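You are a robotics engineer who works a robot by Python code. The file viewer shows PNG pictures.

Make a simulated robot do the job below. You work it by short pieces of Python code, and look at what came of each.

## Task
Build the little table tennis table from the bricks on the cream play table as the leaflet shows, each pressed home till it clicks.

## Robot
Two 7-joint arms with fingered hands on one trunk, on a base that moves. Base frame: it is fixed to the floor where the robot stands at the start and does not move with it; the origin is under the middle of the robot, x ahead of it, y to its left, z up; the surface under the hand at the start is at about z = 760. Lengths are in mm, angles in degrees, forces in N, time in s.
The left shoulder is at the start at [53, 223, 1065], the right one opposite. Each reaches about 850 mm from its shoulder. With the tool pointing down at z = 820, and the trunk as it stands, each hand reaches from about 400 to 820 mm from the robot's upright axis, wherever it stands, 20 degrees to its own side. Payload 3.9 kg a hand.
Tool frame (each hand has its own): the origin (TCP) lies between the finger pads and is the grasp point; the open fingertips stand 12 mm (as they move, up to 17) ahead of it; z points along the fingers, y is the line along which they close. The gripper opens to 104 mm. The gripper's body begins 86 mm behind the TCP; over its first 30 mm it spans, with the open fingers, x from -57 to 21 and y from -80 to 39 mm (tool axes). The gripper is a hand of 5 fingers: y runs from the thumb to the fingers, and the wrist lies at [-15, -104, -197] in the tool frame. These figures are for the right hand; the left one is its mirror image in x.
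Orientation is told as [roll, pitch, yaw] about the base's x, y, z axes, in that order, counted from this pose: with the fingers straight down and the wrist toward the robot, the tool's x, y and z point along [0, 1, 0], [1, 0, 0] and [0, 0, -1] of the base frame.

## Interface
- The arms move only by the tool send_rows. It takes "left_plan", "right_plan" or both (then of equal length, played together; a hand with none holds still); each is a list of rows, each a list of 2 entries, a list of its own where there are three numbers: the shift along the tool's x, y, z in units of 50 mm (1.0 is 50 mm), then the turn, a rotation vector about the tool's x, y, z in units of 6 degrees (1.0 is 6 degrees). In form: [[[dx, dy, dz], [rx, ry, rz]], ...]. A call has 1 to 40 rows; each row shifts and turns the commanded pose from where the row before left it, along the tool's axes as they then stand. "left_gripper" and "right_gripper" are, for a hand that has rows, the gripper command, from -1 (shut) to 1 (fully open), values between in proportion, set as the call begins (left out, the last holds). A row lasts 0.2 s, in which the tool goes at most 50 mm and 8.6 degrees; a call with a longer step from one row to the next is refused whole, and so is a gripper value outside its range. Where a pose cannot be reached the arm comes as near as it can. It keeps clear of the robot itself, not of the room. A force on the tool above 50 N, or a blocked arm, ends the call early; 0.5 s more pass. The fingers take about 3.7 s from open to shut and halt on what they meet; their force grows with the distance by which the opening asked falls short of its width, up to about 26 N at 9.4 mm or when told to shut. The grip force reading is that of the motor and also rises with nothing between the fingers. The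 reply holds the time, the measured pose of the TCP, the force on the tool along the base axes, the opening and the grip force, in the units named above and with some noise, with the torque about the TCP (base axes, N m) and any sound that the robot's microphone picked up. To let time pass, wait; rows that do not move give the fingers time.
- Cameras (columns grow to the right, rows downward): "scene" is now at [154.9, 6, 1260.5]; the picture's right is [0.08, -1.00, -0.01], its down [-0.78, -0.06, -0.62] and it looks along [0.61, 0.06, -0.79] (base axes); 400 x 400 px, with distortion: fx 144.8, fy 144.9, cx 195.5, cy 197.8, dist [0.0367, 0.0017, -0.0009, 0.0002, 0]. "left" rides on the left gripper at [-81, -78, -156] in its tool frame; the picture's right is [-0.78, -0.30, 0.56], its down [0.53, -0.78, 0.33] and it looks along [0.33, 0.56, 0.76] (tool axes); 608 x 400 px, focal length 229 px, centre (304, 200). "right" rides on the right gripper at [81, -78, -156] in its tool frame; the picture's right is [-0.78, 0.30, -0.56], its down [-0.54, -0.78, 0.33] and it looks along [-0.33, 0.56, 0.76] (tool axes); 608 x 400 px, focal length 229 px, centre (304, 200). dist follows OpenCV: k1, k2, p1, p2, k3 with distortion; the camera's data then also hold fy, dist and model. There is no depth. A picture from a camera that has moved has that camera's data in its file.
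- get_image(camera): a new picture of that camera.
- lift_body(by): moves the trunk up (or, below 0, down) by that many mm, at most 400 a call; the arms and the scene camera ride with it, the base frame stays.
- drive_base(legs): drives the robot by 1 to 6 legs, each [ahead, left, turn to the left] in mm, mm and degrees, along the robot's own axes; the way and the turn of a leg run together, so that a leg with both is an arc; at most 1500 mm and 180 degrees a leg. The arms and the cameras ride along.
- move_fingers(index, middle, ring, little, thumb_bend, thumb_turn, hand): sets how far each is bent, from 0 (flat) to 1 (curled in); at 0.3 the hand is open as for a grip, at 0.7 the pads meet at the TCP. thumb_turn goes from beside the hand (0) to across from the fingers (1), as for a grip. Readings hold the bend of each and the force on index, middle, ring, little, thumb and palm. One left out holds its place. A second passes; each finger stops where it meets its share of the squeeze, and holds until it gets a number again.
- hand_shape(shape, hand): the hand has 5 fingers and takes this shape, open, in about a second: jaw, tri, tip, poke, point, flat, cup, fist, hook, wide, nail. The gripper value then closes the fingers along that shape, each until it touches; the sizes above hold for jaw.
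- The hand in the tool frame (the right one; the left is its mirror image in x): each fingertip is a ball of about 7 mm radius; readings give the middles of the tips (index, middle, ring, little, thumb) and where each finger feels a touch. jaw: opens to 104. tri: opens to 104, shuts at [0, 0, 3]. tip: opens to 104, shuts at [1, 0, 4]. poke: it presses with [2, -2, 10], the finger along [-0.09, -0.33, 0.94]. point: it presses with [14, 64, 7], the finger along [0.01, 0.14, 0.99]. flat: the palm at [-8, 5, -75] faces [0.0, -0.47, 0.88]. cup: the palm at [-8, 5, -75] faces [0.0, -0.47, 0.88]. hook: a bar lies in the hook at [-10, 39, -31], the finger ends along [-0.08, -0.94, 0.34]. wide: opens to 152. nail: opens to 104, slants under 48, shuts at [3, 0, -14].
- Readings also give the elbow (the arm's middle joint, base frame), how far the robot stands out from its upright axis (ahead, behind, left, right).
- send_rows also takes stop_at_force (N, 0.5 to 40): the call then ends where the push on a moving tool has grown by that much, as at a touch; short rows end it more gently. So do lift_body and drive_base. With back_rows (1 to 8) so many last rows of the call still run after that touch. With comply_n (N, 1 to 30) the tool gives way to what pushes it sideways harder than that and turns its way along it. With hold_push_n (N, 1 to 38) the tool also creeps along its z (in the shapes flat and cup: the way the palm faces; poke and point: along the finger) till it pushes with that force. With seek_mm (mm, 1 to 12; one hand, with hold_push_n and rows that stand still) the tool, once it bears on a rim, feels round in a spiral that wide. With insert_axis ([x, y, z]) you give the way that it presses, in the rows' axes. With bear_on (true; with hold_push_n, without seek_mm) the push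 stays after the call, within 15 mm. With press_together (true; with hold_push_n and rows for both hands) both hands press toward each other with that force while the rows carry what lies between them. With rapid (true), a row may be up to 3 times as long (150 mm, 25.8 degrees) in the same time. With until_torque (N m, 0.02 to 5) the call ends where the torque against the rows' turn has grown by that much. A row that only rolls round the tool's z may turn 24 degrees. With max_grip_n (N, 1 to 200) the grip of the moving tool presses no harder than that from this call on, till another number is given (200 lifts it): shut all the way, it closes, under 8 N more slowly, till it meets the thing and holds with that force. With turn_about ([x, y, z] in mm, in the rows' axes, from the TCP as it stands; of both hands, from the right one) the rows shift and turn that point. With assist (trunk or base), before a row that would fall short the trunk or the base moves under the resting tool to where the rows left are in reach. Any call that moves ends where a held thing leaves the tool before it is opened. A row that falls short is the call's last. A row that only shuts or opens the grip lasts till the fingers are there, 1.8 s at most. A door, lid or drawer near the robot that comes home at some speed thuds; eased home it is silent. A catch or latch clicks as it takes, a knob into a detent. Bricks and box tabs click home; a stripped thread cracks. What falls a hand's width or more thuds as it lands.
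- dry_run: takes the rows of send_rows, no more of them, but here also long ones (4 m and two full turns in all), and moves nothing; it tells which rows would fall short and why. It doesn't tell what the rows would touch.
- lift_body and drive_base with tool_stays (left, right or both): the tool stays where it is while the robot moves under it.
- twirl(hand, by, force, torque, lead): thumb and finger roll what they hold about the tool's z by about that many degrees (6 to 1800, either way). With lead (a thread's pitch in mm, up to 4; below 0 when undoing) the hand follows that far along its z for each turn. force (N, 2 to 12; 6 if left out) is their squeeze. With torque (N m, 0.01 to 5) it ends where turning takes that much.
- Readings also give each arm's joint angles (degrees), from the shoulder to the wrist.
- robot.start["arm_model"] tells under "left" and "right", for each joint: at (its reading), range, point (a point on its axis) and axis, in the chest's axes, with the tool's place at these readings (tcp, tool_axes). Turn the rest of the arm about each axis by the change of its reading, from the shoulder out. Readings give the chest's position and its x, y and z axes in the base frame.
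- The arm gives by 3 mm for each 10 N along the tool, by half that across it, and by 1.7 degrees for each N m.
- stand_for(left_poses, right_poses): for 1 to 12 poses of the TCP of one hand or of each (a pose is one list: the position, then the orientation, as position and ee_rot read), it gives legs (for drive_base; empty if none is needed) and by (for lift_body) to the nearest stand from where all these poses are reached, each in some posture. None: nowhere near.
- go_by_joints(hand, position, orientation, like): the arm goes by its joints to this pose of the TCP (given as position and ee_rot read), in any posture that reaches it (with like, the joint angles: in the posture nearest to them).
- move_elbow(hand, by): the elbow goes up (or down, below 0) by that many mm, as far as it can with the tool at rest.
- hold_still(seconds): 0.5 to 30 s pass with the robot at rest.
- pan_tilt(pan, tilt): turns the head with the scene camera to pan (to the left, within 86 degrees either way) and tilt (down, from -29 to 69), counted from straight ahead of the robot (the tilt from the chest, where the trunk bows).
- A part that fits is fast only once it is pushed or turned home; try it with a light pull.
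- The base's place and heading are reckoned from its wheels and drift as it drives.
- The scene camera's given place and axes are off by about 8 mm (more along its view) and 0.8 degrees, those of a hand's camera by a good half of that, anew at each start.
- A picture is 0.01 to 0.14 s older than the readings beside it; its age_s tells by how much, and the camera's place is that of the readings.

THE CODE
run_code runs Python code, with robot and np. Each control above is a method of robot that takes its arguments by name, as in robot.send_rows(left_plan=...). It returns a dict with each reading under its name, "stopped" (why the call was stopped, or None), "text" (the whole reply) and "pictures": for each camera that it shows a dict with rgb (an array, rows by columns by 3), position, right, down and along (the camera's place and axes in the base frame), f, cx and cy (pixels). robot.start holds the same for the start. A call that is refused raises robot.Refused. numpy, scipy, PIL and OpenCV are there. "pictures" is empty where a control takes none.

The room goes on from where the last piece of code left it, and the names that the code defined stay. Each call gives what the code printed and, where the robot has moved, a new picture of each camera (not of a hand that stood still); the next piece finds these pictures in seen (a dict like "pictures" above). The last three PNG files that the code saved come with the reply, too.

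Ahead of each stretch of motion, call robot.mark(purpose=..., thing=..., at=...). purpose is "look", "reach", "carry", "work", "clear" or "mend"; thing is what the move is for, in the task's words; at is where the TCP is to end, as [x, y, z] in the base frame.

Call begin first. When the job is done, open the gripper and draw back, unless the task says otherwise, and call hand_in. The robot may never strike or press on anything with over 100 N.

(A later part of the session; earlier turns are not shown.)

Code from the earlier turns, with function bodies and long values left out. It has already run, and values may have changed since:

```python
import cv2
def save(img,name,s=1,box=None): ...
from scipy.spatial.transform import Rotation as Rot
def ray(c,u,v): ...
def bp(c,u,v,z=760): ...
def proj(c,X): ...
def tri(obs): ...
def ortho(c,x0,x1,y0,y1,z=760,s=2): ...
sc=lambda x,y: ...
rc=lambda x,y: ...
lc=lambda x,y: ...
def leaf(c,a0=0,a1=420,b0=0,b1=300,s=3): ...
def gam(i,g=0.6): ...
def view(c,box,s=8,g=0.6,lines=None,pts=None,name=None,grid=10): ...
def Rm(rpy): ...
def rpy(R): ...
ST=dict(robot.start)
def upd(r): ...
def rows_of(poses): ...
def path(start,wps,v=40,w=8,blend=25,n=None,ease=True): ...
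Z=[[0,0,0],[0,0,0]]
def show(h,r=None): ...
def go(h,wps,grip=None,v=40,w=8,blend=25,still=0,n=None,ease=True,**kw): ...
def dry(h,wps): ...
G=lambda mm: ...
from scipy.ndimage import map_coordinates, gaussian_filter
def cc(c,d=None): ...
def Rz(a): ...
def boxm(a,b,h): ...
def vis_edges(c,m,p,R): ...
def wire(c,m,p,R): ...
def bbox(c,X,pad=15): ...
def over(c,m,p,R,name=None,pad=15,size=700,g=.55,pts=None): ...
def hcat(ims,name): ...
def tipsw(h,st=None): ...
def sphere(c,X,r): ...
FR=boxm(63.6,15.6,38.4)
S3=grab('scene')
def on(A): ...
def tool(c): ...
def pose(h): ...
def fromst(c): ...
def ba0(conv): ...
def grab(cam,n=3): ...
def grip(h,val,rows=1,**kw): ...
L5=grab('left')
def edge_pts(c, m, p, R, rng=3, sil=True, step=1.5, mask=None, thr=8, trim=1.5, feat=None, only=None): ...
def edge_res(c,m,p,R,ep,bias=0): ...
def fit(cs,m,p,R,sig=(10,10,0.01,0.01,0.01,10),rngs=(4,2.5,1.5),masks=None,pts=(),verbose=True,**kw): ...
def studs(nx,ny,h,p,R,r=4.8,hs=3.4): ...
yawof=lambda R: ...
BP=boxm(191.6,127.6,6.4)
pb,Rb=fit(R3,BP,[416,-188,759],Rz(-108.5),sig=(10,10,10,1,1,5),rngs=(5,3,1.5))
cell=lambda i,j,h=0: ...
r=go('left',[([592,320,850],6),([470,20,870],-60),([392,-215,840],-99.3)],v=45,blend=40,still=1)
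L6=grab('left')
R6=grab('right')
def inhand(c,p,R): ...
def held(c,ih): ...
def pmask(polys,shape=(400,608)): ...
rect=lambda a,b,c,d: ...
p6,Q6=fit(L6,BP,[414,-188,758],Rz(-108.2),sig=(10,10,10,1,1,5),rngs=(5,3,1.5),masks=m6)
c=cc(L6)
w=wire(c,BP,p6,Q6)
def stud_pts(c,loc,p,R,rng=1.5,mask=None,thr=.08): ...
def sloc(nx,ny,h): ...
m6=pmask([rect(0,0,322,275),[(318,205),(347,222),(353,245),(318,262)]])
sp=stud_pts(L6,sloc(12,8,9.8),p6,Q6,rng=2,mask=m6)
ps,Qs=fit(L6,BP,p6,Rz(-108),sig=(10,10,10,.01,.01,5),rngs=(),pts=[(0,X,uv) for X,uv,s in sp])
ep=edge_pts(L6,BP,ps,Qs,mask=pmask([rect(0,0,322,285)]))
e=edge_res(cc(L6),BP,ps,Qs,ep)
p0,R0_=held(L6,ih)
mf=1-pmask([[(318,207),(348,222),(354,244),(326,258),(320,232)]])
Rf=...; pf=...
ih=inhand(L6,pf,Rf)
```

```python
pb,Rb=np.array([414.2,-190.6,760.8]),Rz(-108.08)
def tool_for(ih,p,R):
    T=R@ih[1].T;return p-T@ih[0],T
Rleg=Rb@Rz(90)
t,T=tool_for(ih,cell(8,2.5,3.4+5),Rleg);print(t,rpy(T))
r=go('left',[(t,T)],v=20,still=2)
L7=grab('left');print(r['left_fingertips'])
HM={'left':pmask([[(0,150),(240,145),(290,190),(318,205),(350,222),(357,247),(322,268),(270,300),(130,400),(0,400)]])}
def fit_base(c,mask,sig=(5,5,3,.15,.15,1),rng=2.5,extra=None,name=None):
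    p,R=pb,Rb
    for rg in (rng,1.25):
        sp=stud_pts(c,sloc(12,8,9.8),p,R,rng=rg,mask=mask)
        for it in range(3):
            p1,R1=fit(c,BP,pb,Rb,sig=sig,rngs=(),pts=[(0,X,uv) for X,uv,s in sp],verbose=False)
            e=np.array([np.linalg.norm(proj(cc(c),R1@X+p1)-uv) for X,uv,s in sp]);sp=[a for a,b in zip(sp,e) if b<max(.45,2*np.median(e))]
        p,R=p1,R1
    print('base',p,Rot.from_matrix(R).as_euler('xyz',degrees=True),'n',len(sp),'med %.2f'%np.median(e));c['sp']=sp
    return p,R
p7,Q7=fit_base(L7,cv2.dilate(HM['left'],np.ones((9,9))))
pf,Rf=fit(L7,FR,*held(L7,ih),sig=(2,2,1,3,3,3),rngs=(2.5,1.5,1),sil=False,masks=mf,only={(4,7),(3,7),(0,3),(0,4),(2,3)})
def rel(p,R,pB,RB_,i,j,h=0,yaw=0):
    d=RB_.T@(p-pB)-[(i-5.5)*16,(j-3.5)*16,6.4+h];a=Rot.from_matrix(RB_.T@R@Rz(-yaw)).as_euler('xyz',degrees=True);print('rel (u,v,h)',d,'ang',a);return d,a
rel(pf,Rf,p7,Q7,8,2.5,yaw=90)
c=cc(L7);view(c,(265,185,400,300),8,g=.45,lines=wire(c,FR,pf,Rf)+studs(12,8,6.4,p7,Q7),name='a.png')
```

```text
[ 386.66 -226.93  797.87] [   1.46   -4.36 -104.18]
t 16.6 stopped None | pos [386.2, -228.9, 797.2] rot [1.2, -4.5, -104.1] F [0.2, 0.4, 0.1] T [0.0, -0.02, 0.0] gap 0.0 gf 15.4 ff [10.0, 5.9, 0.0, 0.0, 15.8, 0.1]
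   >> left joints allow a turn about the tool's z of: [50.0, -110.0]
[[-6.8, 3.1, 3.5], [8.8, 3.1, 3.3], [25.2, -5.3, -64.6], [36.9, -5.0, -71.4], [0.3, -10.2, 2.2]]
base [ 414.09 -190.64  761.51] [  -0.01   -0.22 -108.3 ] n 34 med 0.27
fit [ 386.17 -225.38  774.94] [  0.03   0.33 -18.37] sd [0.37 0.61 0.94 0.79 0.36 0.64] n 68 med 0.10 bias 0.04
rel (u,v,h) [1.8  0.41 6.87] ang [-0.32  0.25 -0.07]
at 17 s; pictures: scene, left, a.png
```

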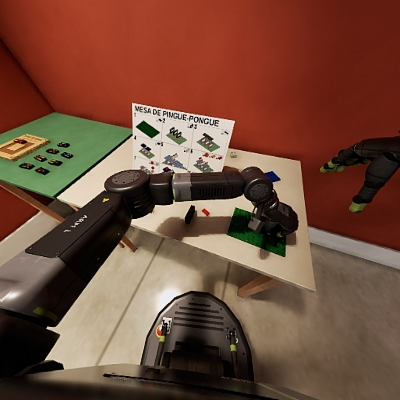

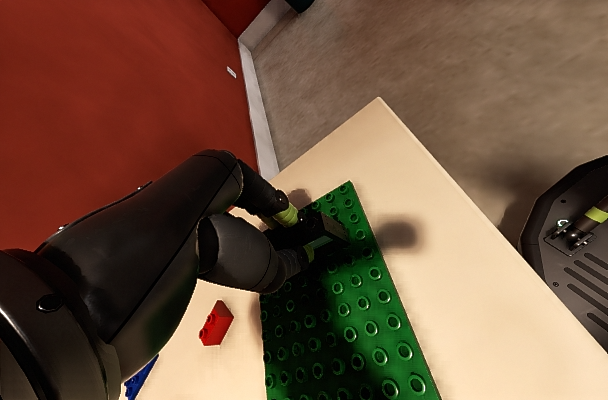

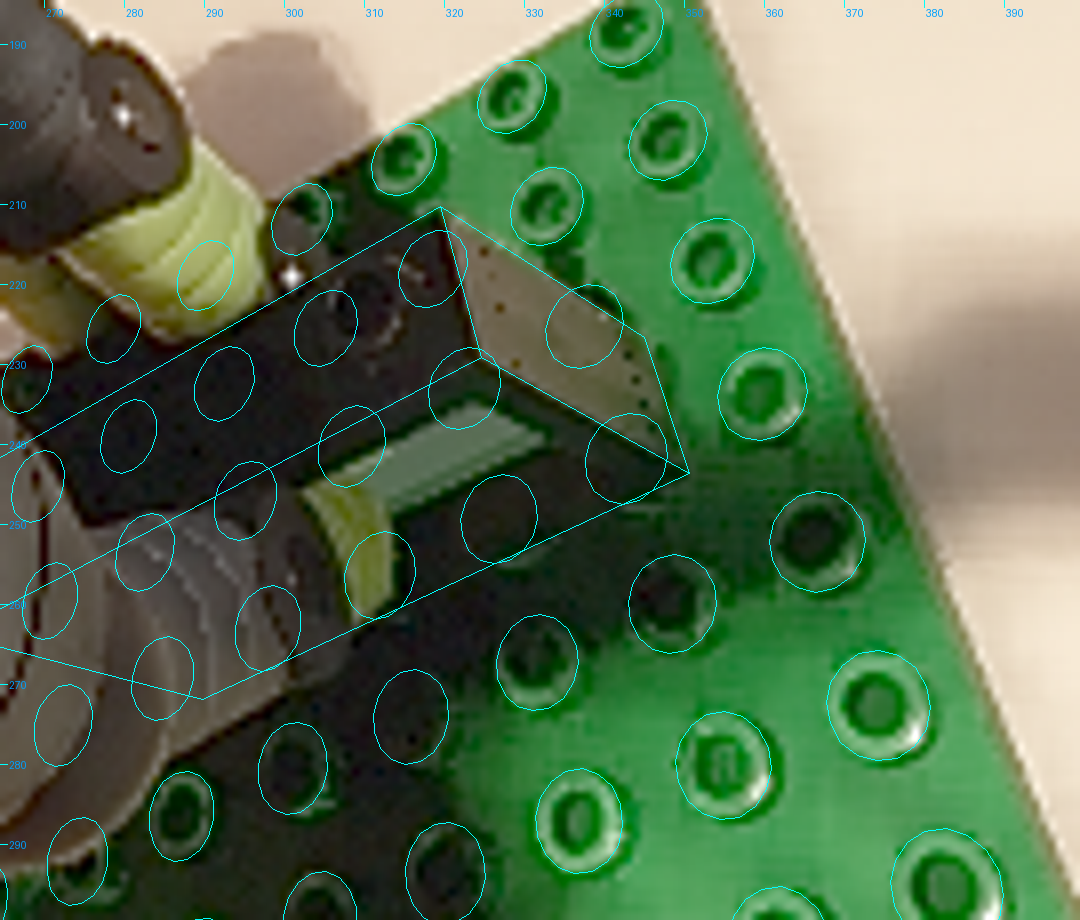

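```python
def nudge(h,d,dR=None,frame=None,**kw):
    t,T=pose(h);F=Rb if frame is None else frame
    ds=np.atleast_2d(np.array(d,float))
    return go(h,[(t+F@x,T if dR is None else dR@T) for x in ds],**kw)
r=nudge('left',[[-1.8,-.4,-2],[-1.8,-.4,-7.5]],v=2.5,blend=.1,ease=False,stop_at_force=3)
L8=grab('left');print(r['left_fingertips'])
p8,Q8=fit_base(L8,cv2.dilate(HM['left'],np.ones((9,9))))
pf,Rf=fit(L8,FR,*held(L8,ih),sig=(2,2,1,3,3,3),rngs=(2.5,1.5,1),sil=False,masks=mf,only={(4,7),(3,7),(0,3),(0,4),(2,3)})
rel(pf,Rf,p8,Q8,8,2.5,yaw=90)
c=cc(L8);view(c,(265,185,400,300),8,g=.45,lines=wire(c,FR,pf,Rf),name='a.png')
```

```text
t 17.8 stopped None | pos [387.8, -226.1, 791.5] rot [1.2, -4.5, -104.1] F [0.2, 0.5, 2.9] T [-0.03, 0.02, 0.0] gap 0.0 gf 14.9 ff [9.8, 6.3, 0.1, 0.0, 16.2, 0.0]
   >> left joints allow a turn about the tool's z of: [50.0, -120.0]
[[-6.8, 3.1, 3.5], [8.8, 3.1, 3.3], [25.2, -5.3, -64.6], [36.9, -5.0, -71.4], [0.3, -10.2, 2.2]]
base [ 413.97 -190.47  761.74] [  -0.11   -0.13 -108.28] n 31 med 0.20
fit [ 387.96 -222.51  769.2 ] [  0.3    0.35 -18.18] sd [0.33 0.6  0.93 0.76 0.31 0.6 ] n 75 med 0.10 bias -0.05
rel (u,v,h) [-1.39  1.33  0.94] ang [-0.24  0.43  0.1 ]
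at 18 s; pictures: scene, left, a.png
```

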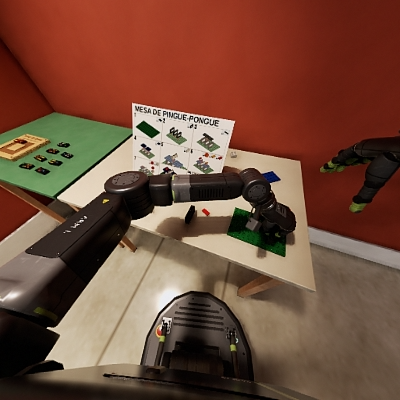

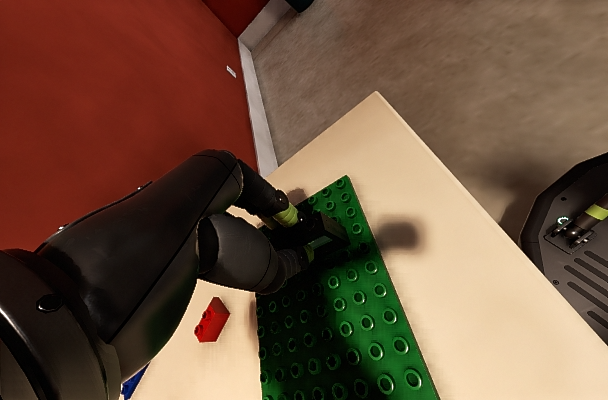

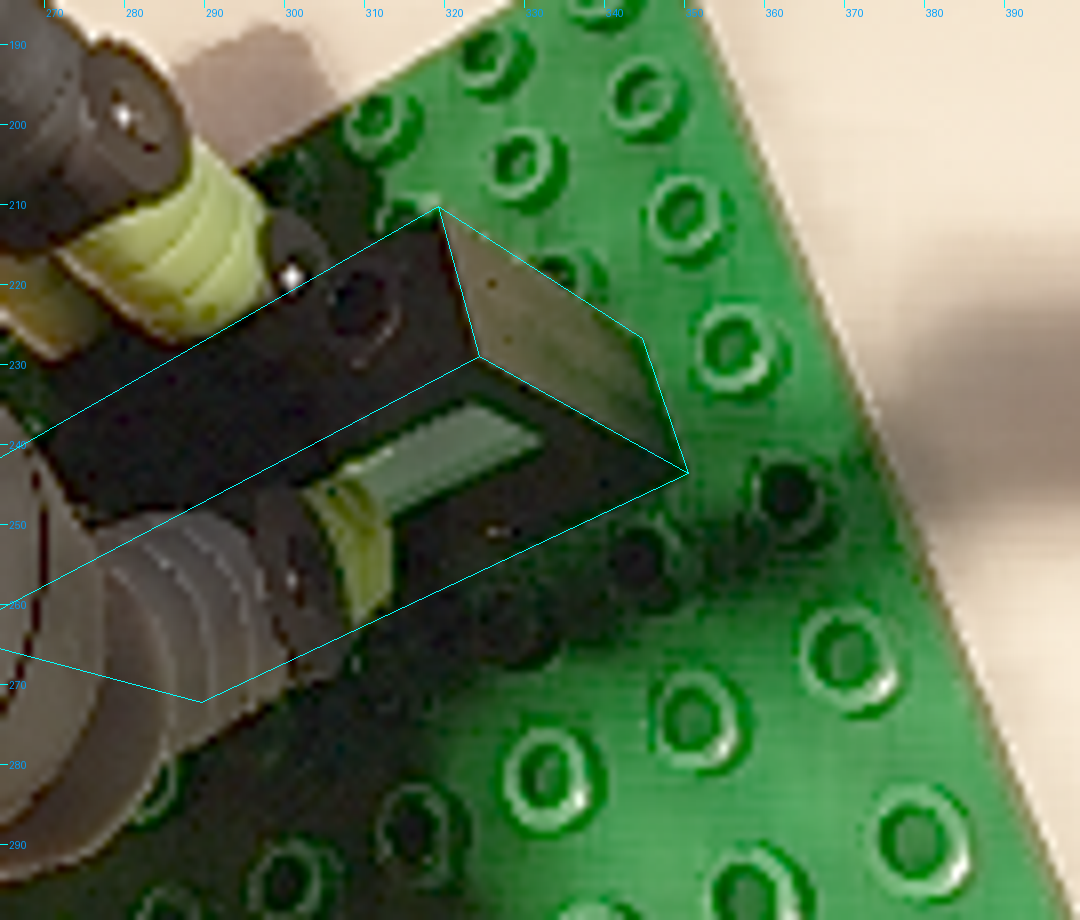

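```python
def seek(h,F=20,mm=4,rows=5,**kw):
    t,T=pose(h);a={h+'_plan':[Z]*rows,'hold_push_n':F,'insert_axis':(T.T@[0,0,-1]).tolist()}
    if mm: a['seek_mm']=mm
    r=upd(robot.send_rows(**a,**kw));show(h,r);print('   tips',[r[h+'_fingertips'][i] for i in (0,1,4)]);return r
robot.mark(purpose='work',thing='black frame brick (first leg)',at=[387,-227,789])
r=seek('left',20,4)
L9=grab('left')
p8,Q8=fit_base(L9,cv2.dilate(HM['left'],np.ones((9,9))))
pf,Rf=fit(L9,FR,*held(L9,ih),sig=(2,2,2,3,3,3),rngs=(3,1.5,1),sil=False,masks=mf,only={(4,7),(3,7),(0,3),(0,4),(2,3)})
rel(pf,Rf,p8,Q8,8,2.5,yaw=90)
c=cc(L9);view(c,(265,185,400,300),8,g=.45,lines=wire(c,FR,p8+Q8@[40,-16,6.4],Q8@Rz(90)),name='a.png')
```

```text
t 30.1 stopped stopped in row 5 (left hand): it sank and bears again, or is held from two sides; the commanded pose is now the measured one | pos [389.1, -225.2, 783.9] rot [1.9, 0.6, -103.7] F [-0.3, 1.0, 2.9] T [-0.05, 0.0, 0.0] gap 0.0 gf 15.0 ff [9.6, 9.2, 0.1, 0.1, 16.6, 0.0]
   >> left joints allow a turn about the tool's z of: [50.0, -110.0] | the left tool went since the first touch: [1.1, 0.7, -7.9] | heard: click | stopped in row 5 (left hand): it sank and bears again, or is held from two sides; the commanded pose is now the measured one
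   tips [[-8.8, 1.1, 4.1], [11.5, 1.7, 3.3], [0.5, -9.2, 2.0]]
base [ 414.1  -190.23  760.76] [   0.01    0.01 -106.72] n 3 med 0.50
fit [ 389.91 -221.92  762.44] [  1.85   0.98 -18.62] sd [0.48 0.84 1.64 0.79 0.4  0.68] n 67 med 0.13 bias -0.15
rel (u,v,h) [-2.69  1.96 -4.71] ang [-0.98  1.84 -1.93]
at 30 s; pictures: scene, left, a.png
```

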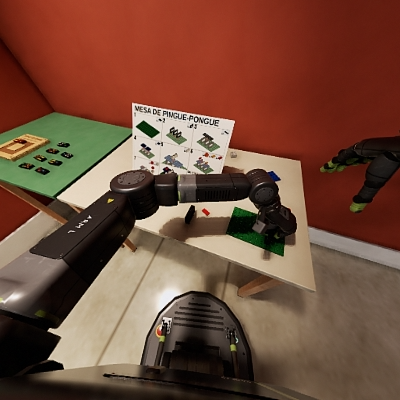

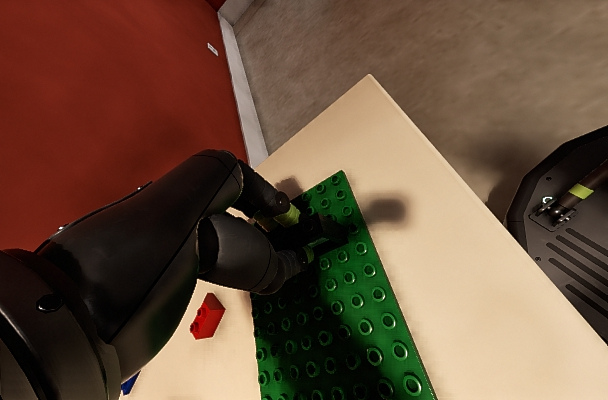

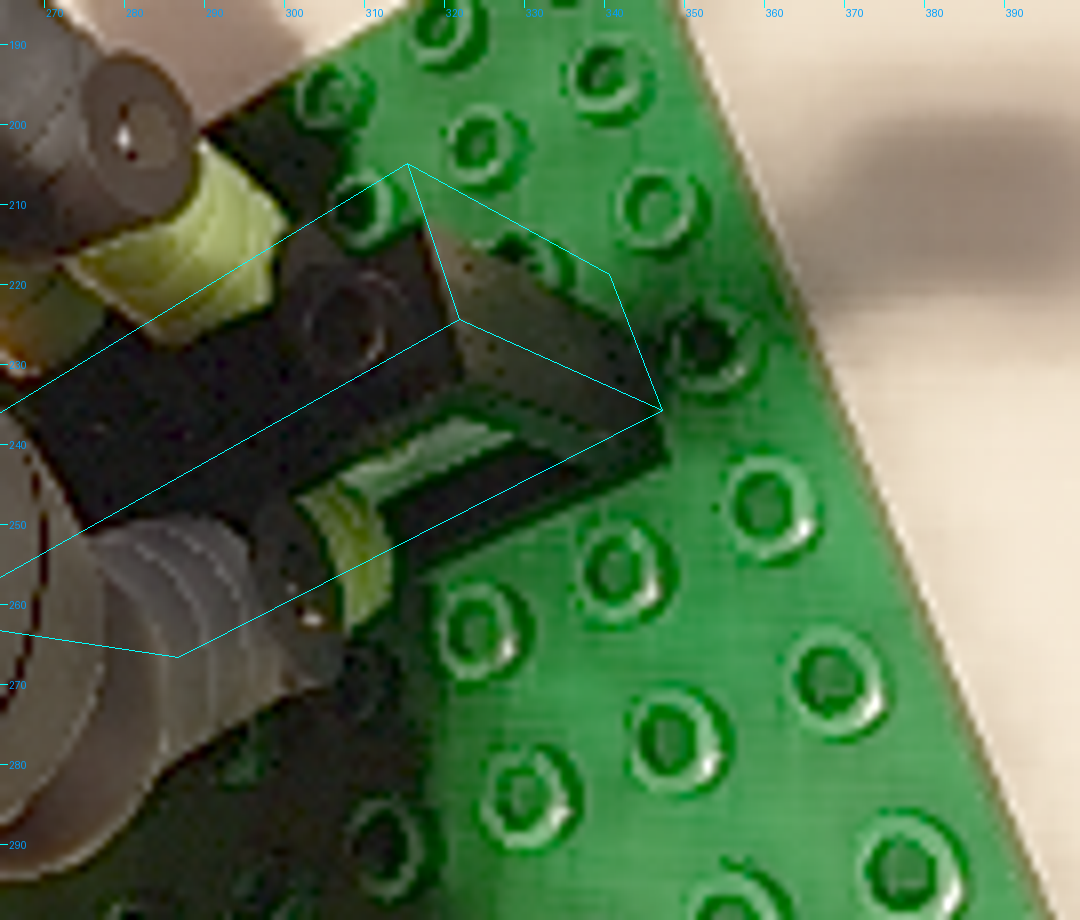

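```python
BP=boxm(191,127,6.4)
green=lambda I:(I[...,1]-I[...,0])/(I.sum(-1)+30)*400
def track_base(c,mask,rngs=(8,4,2),**kw):
    global pb,Rb
    pb,Rb=fit(c,BP,[pb[0],pb[1],ZT],Rz(yawof(Rb)),sig=(10,10,.5,.01,.01,5),rngs=rngs,masks=mask)
    p,R=fit_base(c,mask,rng=1.5,**kw);pb,Rb=p,Rz(yawof(R));return p,R
ZT=761.3
hm=cv2.dilate(HM['left'],np.ones((9,9)))
p8,Q8=track_base(L9,hm)
c=cc(L9);view(c,(265,185,400,300),8,g=.45,lines=wire(c,FR,p8+Q8@[40,-16,6.4],Q8@Rz(90)),name='a.png')
```

```text
fit [ 416.77 -187.21  761.34] [   0.     -0.   -108.68] sd [0.19 0.2  0.4  0.01 0.01 0.04] n 239 med 0.06 bias 0.07
base [ 416.69 -186.74  762.24] [  -0.01   -0.12 -108.83] n 29 med 0.17
at 30 s; pictures: a.png
```

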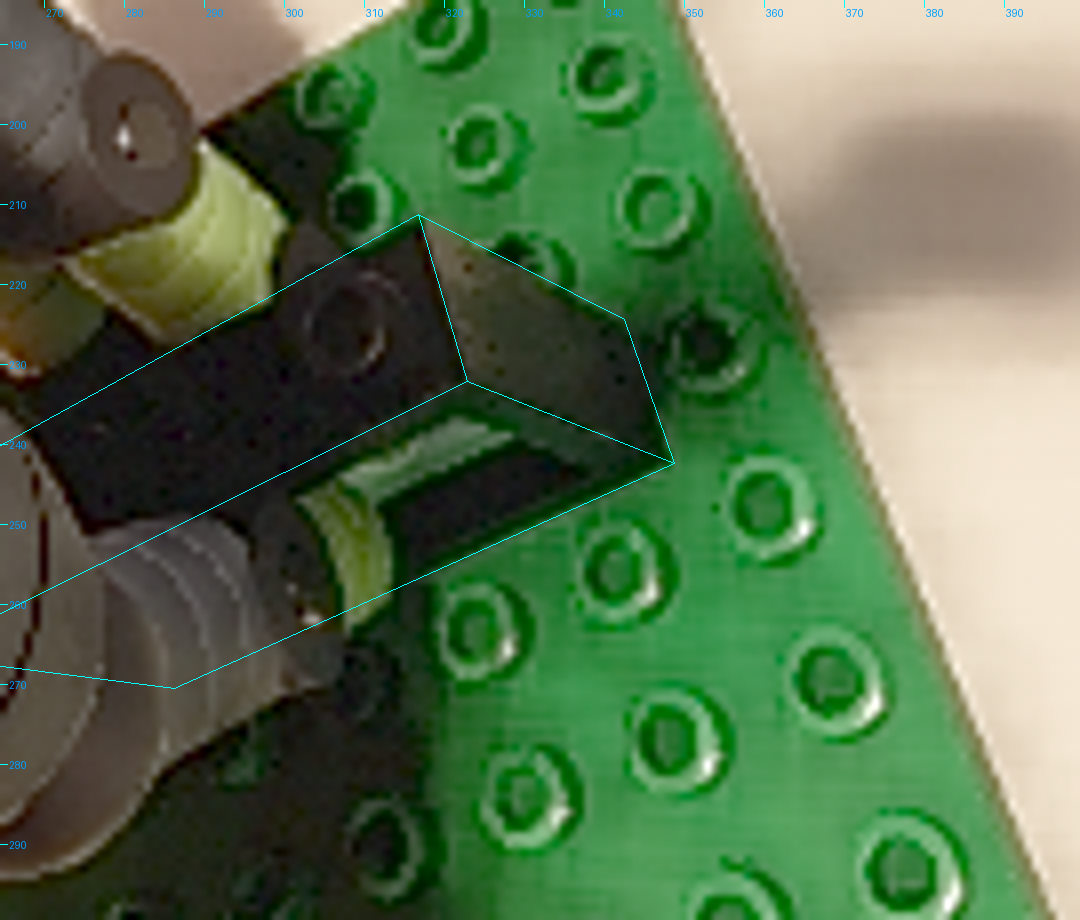

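```python
FR=boxm(63.3,15.3,38.4)
CMD={'left':pose('left'),'right':pose('right')}
def after(h,r,end):
    if r['stopped'] or 'commanded pose is now' in r['text'] or end is None: CMD[h]=pose(h)
    else:
        CMD[h]=end;e=pose(h)[0]-end[0];print('   err',e,np.degrees(Rot.from_matrix(pose(h)[1]@end[1].T).as_rotvec()))
def go(h,wps,grip=None,v=40,w=8,blend=25,still=0,pre=0,n=None,ease=True,**kw):
    ps=path(CMD[h],wps,v,w,blend,n,ease);rows=[Z]*pre+rows_of(ps)+[Z]*still
    a={h+'_plan':rows}
    if grip is not None: a[h+'_gripper']=grip
    r=upd(robot.send_rows(**a,**kw));show(h,r);after(h,r,None if 'hold_push_n' in kw or 'comply_n' in kw else ps[-1]);return r
_seek=seek
def seek(h,*a,**k):
    r=_seek(h,*a,**k);CMD[h]=pose(h);return r
def show(h,r=None):
    r=r or ST
    print('t',r['time_s'],'| pos',r[h+'_position'],'rot',r[h+'_ee_rot'],'F',r[h+'_ft_force'],'T',r[h+'_ft_torque'],'gap',r[h+'_finger_gap'],'gf',r[h+'_gripper_force'],'ff',r.get(h+'_finger forces'))
    ex_=[l for l in r['text'].split('\n') if not l.startswith(('left_','right_','time_s','trunk travel','robot x','stands out','chest ','head pan','left joints allow','right joints allow'))]
    if ex_: print('   >>',' | '.join(ex_))
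robot.mark(purpose='clear',thing='black frame brick (first leg)',at=[390,-221,835])
r=nudge('left',[-3.5,0,.5],grip=G(36),n=3,still=3,ease=False)
print(r['left_fingertips'])
```

```text
t 31.9 | pos [391.1, -222.4, 783.2] rot [1.8, 0.7, -103.6] F [-0.3, -0.4, 1.4] T [-0.04, 0.03, 0.0] gap 34.7 gf 0.1 ff [1.4, 0.0, 0.0, 0.0, 0.0, 0.0]
   err [ 0.87 -0.51 -1.2 ] [0.12 0.07 0.1 ]
[[-9.1, 26.1, 3.8], [9.0, 24.8, 4.3], [24.4, -7.1, -55.9], [37.5, -8.1, -63.1], [0.2, -26.3, 3.2]]
at 32 s; pictures: scene, left
```

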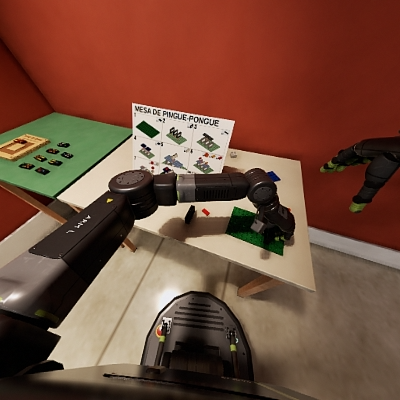

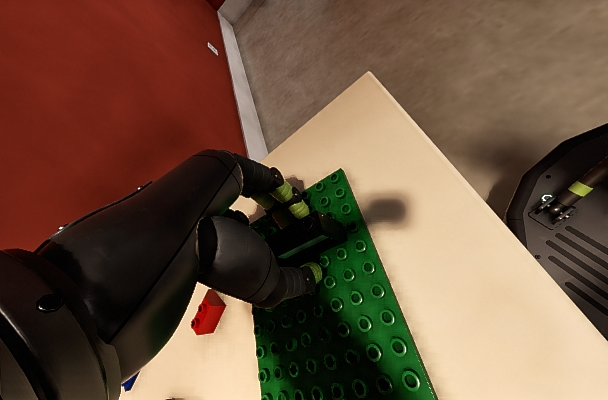

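```python
pA,RA=fit(S3,FR,[448.5,60,762],Rz(-14.6),rngs=(2,1.5))
pC,RC=fit(S3,FR,[462.6,247,762],Rz(84),rngs=(2,1.5))
robot.mark(purpose='reach',thing='black frame brick (second leg)',at=[447,57,787])
r=go('left',[([391,-221,845],-104),([440,30,845],-104),([447,57,824],-104)],v=45,blend=20,still=1)
L10=grab('left');R10=grab('right');S10=grab('scene')
pA,RA=fit(L10,FR,[447,57,762],Rz(-14.5),sig=(10,10,1,.01,.01,5),rngs=(6,3,1.5),masks=pmask([rect(0,0,308,228),rect(0,260,324,300)]))
over(L10,FR,pA,RA,name='a.png',size=900)
```

```text
fit [447.78  59.81 762.  ] [  0.     0.   -17.12] sd [2.19 0.64 0.01 0.01 0.01 1.5 ] n 20 med 0.04 bias -0.22
fit [463.66 248.63 762.  ] [-0.   -0.   84.27] sd [0.65 1.28 0.01 0.01 0.01 1.87] n 22 med 0.05 bias -0.18
t 34.8 | pos [446.8, 56.7, 823.6] rot [0.0, -0.2, -103.9] F [0.3, -0.4, -0.5] T [0.01, 0.02, -0.02] gap 34.6 gf 0.0 ff [0.0, 0.0, 0.1, 0.0, 0.0, 0.0]
   err [-0.2 -0.3 -0.4] [-0.19  0.05  0.1 ]
fit [447.5   58.63 762.11] [ -0.     0.   -17.43] sd [0.25 0.44 0.92 0.01 0.01 0.22] n 93 med 0.06 bias -0.32
at 35 s; pictures: scene, left, a.png
```

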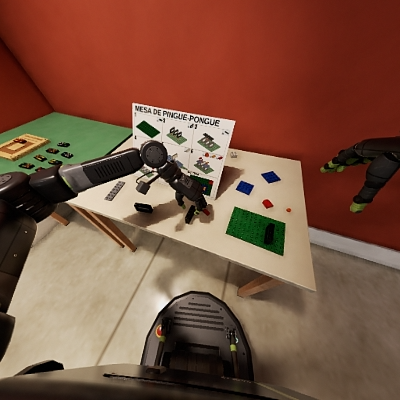

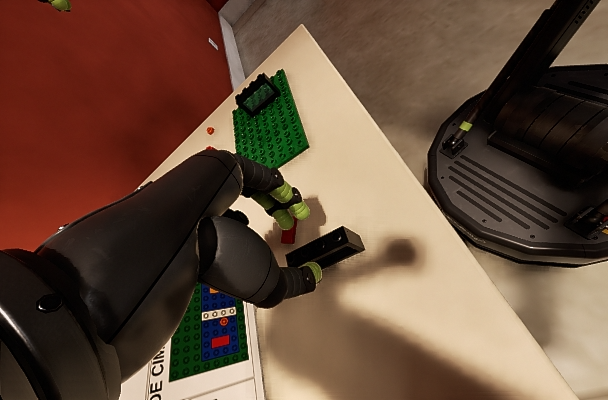

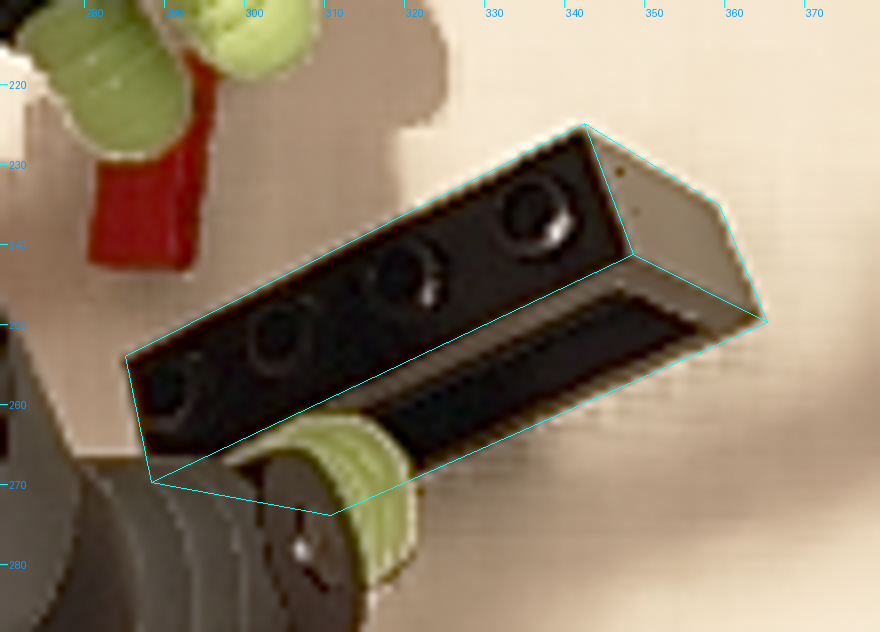

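```python
ZT=762
r=go('left',[([447.5,58.6,783],-107.4)],v=22)
r=grip('left',-1,max_grip_n=15)
robot.mark(purpose='carry',thing='black frame brick (second leg)',at=cell(5,2.5,21).tolist())
t=cell(5,2.5,21+18)
r=go('left',[([445,52,815],-107),(t+[5,25,10],-106),(t,-106)],v=45,blend=25,still=1)
L11=grab('left');print(r['left_fingertips'])
m11=hm|pmask([rect(230,120,345,215)])
p8,Q8=track_base(L11,m11)
view(L11,(265,195,365,275),12,g=.4,name='a.png')
```

```text
t 35.8 | pos [448.2, 57.7, 781.7] rot [-0.4, 0.1, -107.1] F [0.8, 0.4, 0.4] T [0.04, -0.02, -0.02] gap 34.6 gf 0.0 ff [0.1, 0.0, 0.0, 0.0, 0.0, 0.1]
   err [ 0.7 -0.9 -1.3] [0.21 0.35 0.3 ]
t 38.0 | pos [448.2, 57.6, 781.9] rot [-0.2, 0.0, -107.1] F [0.7, -0.9, -0.4] T [-0.04, -0.02, -0.01] gap 0.0 gf 15.5 ff [9.0, 6.3, 0.0, 0.0, 15.3, 0.1]
   tips [[-9.0, 2.4, 3.6], [9.6, 6.0, 2.8], [0.5, -8.5, 2.8]]
t 40.0 | pos [402.3, -174.3, 805.9] rot [-0.3, 0.1, -105.8] F [0.8, -0.9, -0.2] T [-0.01, 0.01, -0.03] gap 0.0 gf 14.5 ff [9.2, 5.9, 0.0, 0.0, 15.0, 0.0]
   err [-1.83 -0.3  -1.74] [0.18 0.26 0.2 ]
[[-9.0, 2.4, 3.6], [9.6, 6.0, 2.8], [25.0, -4.8, -66.5], [36.6, -5.3, -71.7], [0.5, -8.5, 2.8]]
fit [ 417.09 -185.79  762.01] [  -0.     -0.   -108.67] sd [0.18 0.12 0.4  0.01 0.01 0.04] n 267 med 0.12 bias -0.54
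base [ 417.39 -186.1   761.74] [   0.04   -0.09 -108.78] n 29 med 0.20
at 40 s; pictures: scene, left, a.png
```

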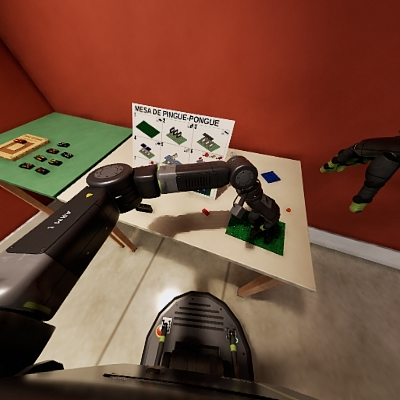

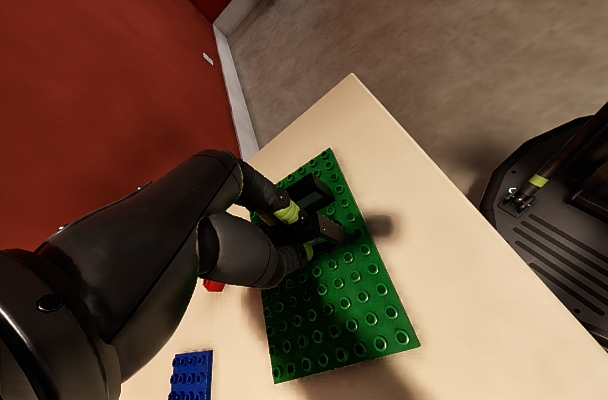

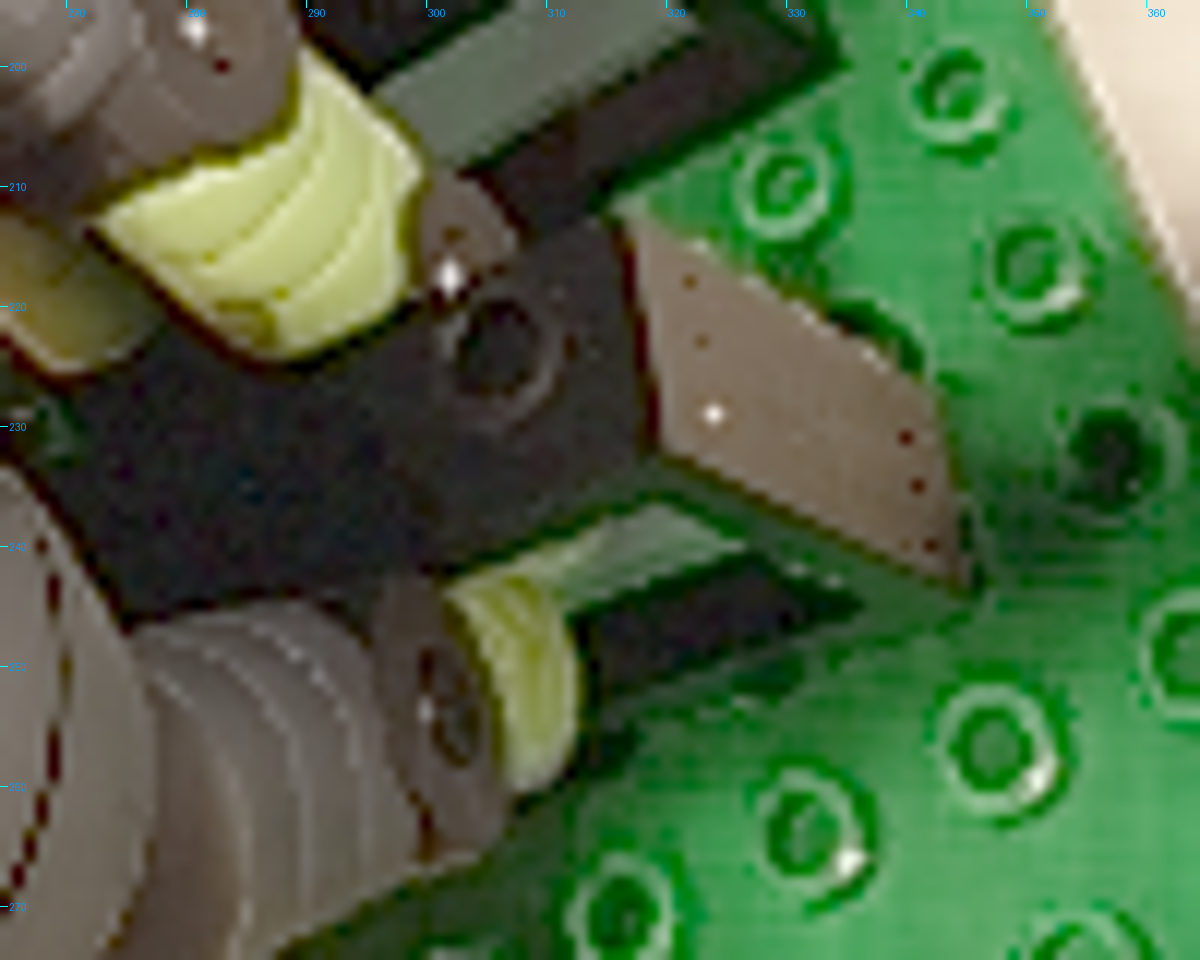

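```python
t,T=tool(L11)
mf=1-pmask([[(312,207),(346,224),(349,247),(316,234)]])
pf,Rf=fit(L11,FR,t+T@[0,-3,20],Rz(-26),sig=(5,5,.7,5,5,10),rngs=(1.5,1),sil=False,masks=mf,only={(4,7),(3,7),(0,3),(0,4)},pts=[(0,4,(316.3,211.6)),(0,7,(319.5,231.6)),(0,3,(345.6,244)),(0,0,(342,226.8))])
ih=inhand(L11,pf,Rf);print(ih[0])
def frwire(c,p,R):
    w=wire(c,FR,p,R);s=np.sign((c['position']-p)@R[:,1])*7.65
    w.append(np.array([[-27.5,s,4.6],[27.5,s,4.6],[27.5,s,34.4],[-27.5,s,34.4],[-27.5,s,4.6]])@R.T+p);return w+studs(4,1,38.4,p,R)[:1]
c=cc(L11);a=view(c,(265,195,365,275),8,g=.4,lines=frwire(c,pf,Rf))
c=cc(L9);b=view(c,(265,195,365,275),8,g=.4,lines=frwire(c,np.array([416.69,-186.74,762.24])+Rz(-108.83)@[40,-16,6.4],Rz(-18.83)));hcat([a,b],'a.png')
```

```text
fit [ 402.92 -173.94  785.97] [  2.11   1.96 -27.12] sd [0.31 0.54 0.67 0.4  0.27 0.73] n 59 med 0.07 bias 0.17
[ 0.6  -0.48 19.93]
at 40 s; pictures: a.png
```

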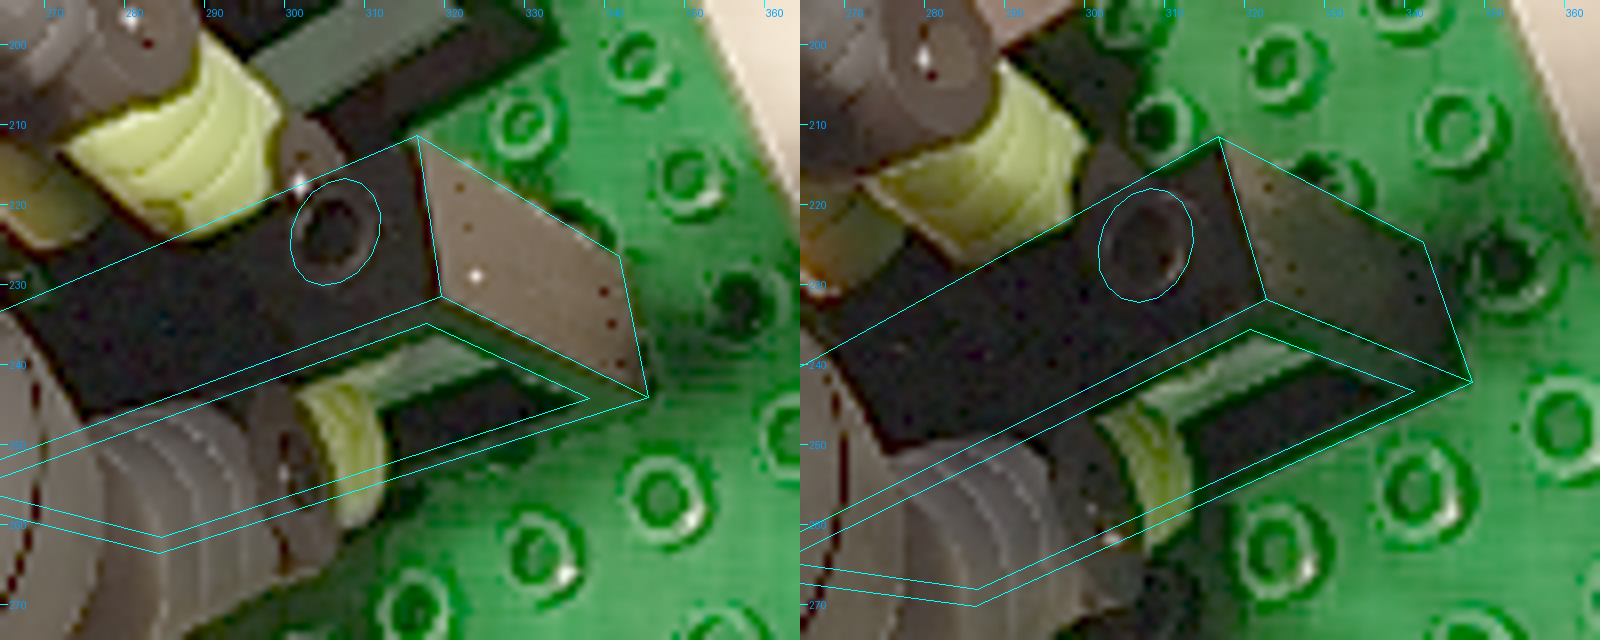

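```python
Rleg=Rb@Rz(90)
r=go('left',[tool_for(ih,cell(5,2.5,7),Rleg),tool_for(ih,cell(5,2.5,-3),Rleg)],v=4,w=4,blend=1,stop_at_force=3)
L12=grab('left');print(r['left_fingertips'])
p8,Q8=track_base(L12,m11)
pf,Rf=fit(L12,FR,*held(L12,ih),sig=(2,2,.5,3,3,3),rngs=(2.5,1.5,1),sil=False,masks=mf,only={(4,7),(3,7),(0,3),(0,4)})
rel(pf,Rf,p8,Q8,5,2.5,yaw=90)
c=cc(L12);view(c,(265,185,400,300),8,g=.45,lines=frwire(c,cell(5,2.5),Rb@Rz(90)),name='a.png')
```

```text
t 41.9 | pos [403.3, -173.9, 788.9] rot [1.1, -2.4, -97.3] F [0.1, 0.7, 0.9] T [0.0, -0.01, 0.0] gap 0.0 gf 14.8 ff [9.1, 6.2, 0.1, 0.0, 15.5, 0.1]
   >> stopped in row 7 (left hand): the force on the tool changed by as much as was asked; the commanded pose now lies on the row's line, as far along as the tool got
[[-9.0, 2.4, 3.6], [9.6, 6.0, 2.8], [25.0, -4.8, -66.5], [36.6, -5.3, -71.7], [1.2, -7.9, 2.5]]
fit [ 417.5  -185.66  761.96] [  -0.     -0.   -108.52] sd [0.21 0.11 0.37 0.01 0.01 0.03] n 277 med 0.08 bias -0.49
base [ 417.96 -185.94  761.54] [   0.02   -0.04 -108.61] n 20 med 0.17
fit [ 404.39 -174.46  769.01] [ -0.11  -0.12 -18.46] sd [0.41 0.68 0.49 0.7  0.36 0.99] n 56 med 0.10 bias 0.06
rel (u,v,h) [ 1.46 -0.53  1.08] ang [ 0.11 -0.08  0.15]
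at 42 s; pictures: scene, left, a.png
```

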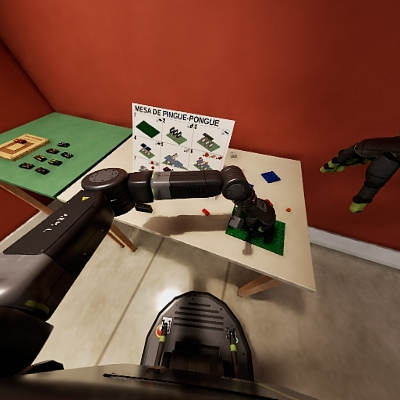

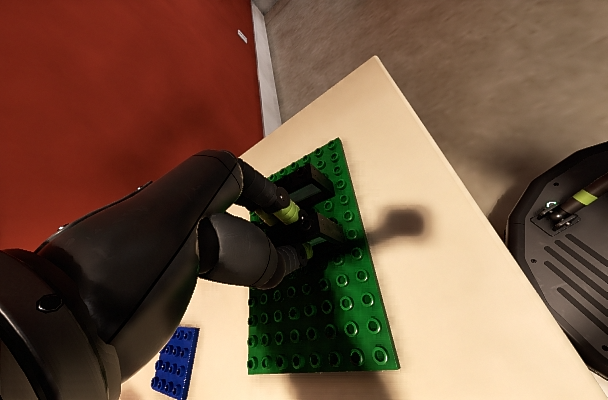

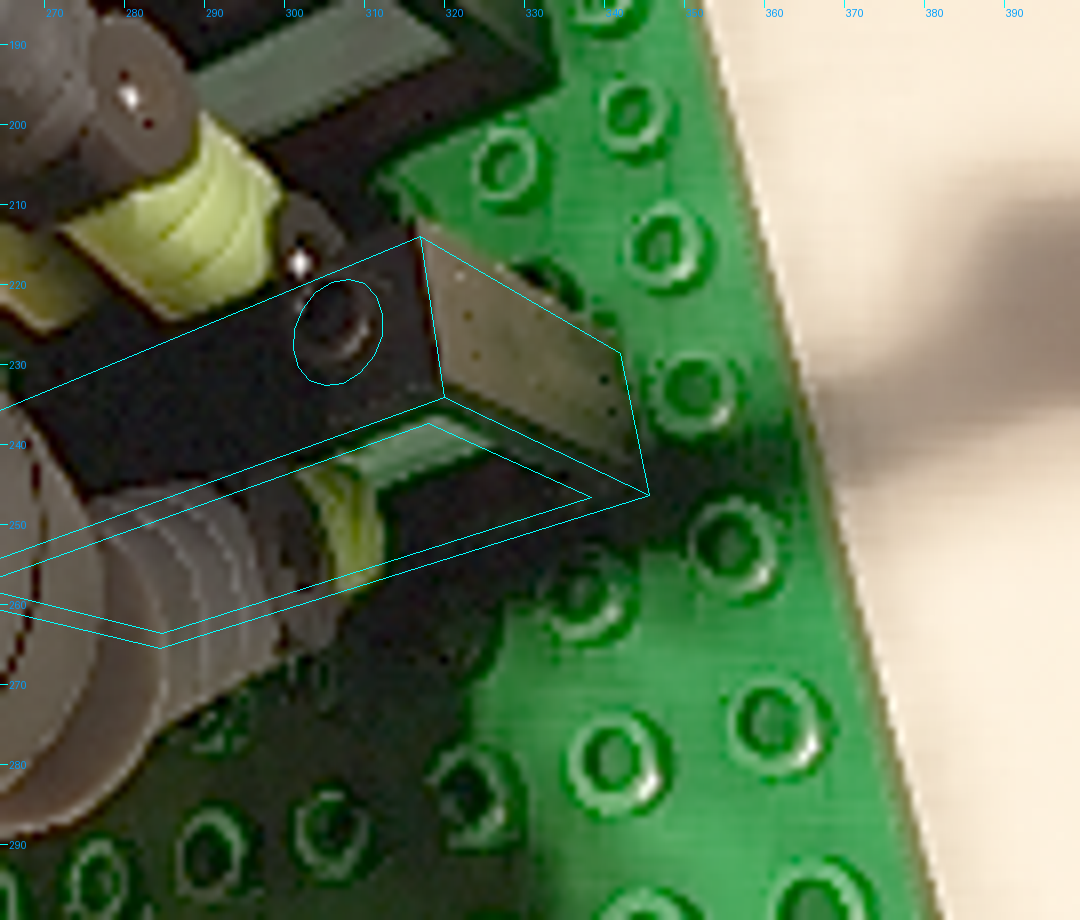

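```python
robot.mark(purpose='work',thing='black frame brick (second leg)',at=[403,-174,786])
r=seek('left',18,0,rows=6)
L13=grab('left')
p8,Q8=track_base(L13,m11)
c=cc(L13);view(c,(265,185,400,300),8,g=.45,lines=frwire(c,cell(5,2.5),Rb@Rz(90)),name='a.png')
```

```text
t 43.3 | pos [402.3, -173.1, 787.5] rot [1.1, -2.8, -97.3] F [-0.9, 4.3, 18.2] T [0.02, 0.03, 0.0] gap 0.0 gf 14.9 ff [9.6, 6.3, 0.0, 0.0, 19.5, 0.0]
   tips [[-7.6, 2.7, 3.3], [9.6, 6.0, 2.8], [2.2, -8.2, 3.2]]
fit [ 417.07 -184.38  761.96] [  -0.     -0.   -108.55] sd [0.21 0.11 0.37 0.01 0.01 0.03] n 279 med 0.10 bias -0.56
base [ 417.5  -184.74  761.47] [   0.01   -0.05 -108.71] n 21 med 0.16
at 43 s; pictures: scene, a.png
```

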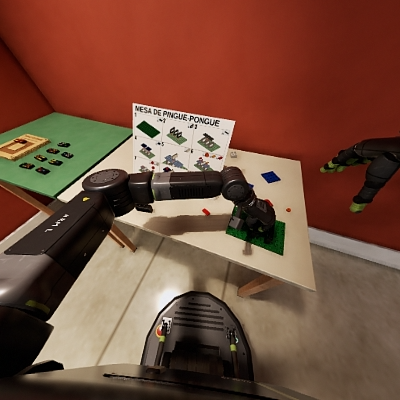

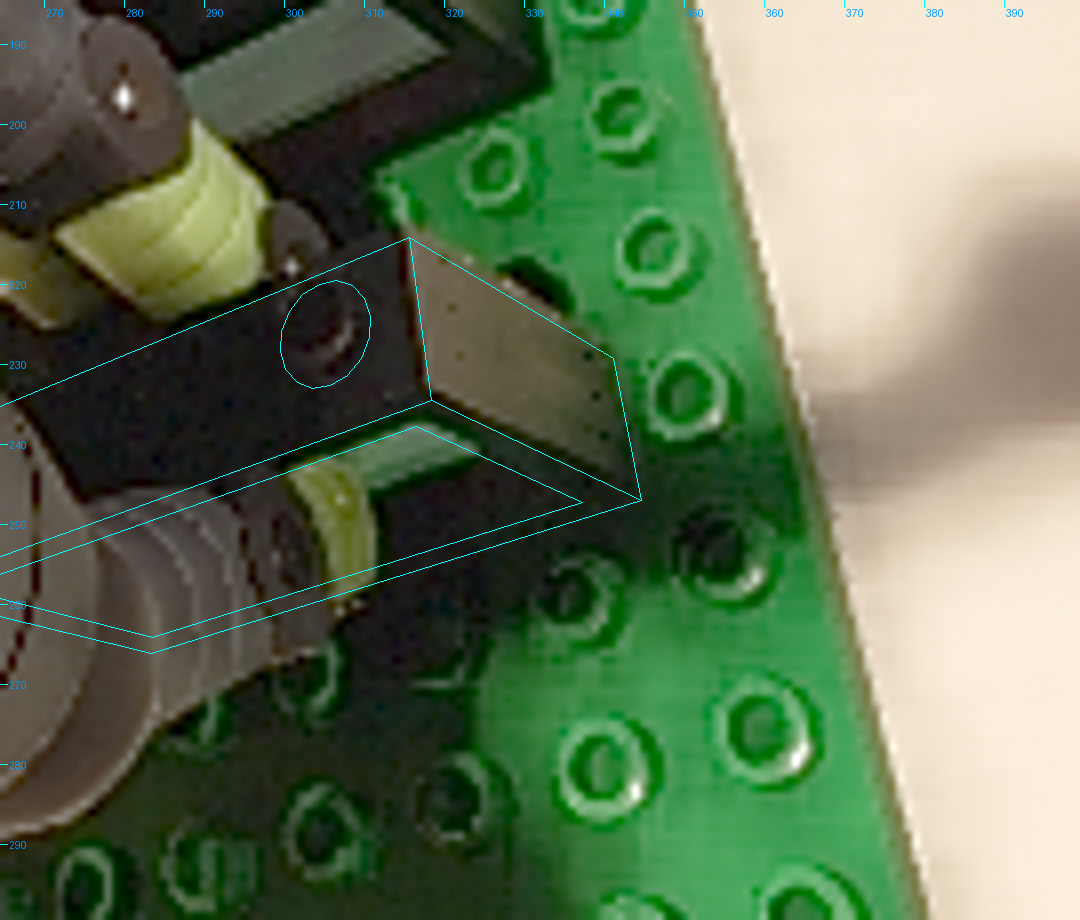

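```python
r=seek('left',24,3,rows=3)
L14=grab('left')
p8,Q8=track_base(L14,m11)
c=cc(L14);view(c,(265,185,400,300),8,g=.45,lines=frwire(c,cell(5,2.5),Rb@Rz(90)),name='a.png')
```

```text
t 50.2 | pos [406.6, -175.9, 783.8] rot [2.3, -2.7, -97.4] F [0.5, -0.4, 3.1] T [-0.05, -0.03, -0.01] gap 0.0 gf 14.9 ff [8.6, 7.7, 0.1, 0.1, 15.9, 0.1]
   >> the left tool went since the first touch: [4.3, -2.7, -4.0] | heard: click | stopped in row 3 (left hand): it sank and bears again, or is held from two sides; the commanded pose is now the measured one
   tips [[-8.8, 2.6, 3.7], [9.6, 6.0, 2.8], [0.6, -6.9, 2.3]]
fit [ 418.92 -185.9   762.28] [  -0.    -0.  -108.7] sd [0.21 0.1  0.36 0.01 0.01 0.03] n 286 med 0.11 bias -0.68
base [ 419.52 -186.3   761.65] [  -0.04   -0.1  -108.78] n 25 med 0.26
at 50 s; pictures: scene, left, a.png
```

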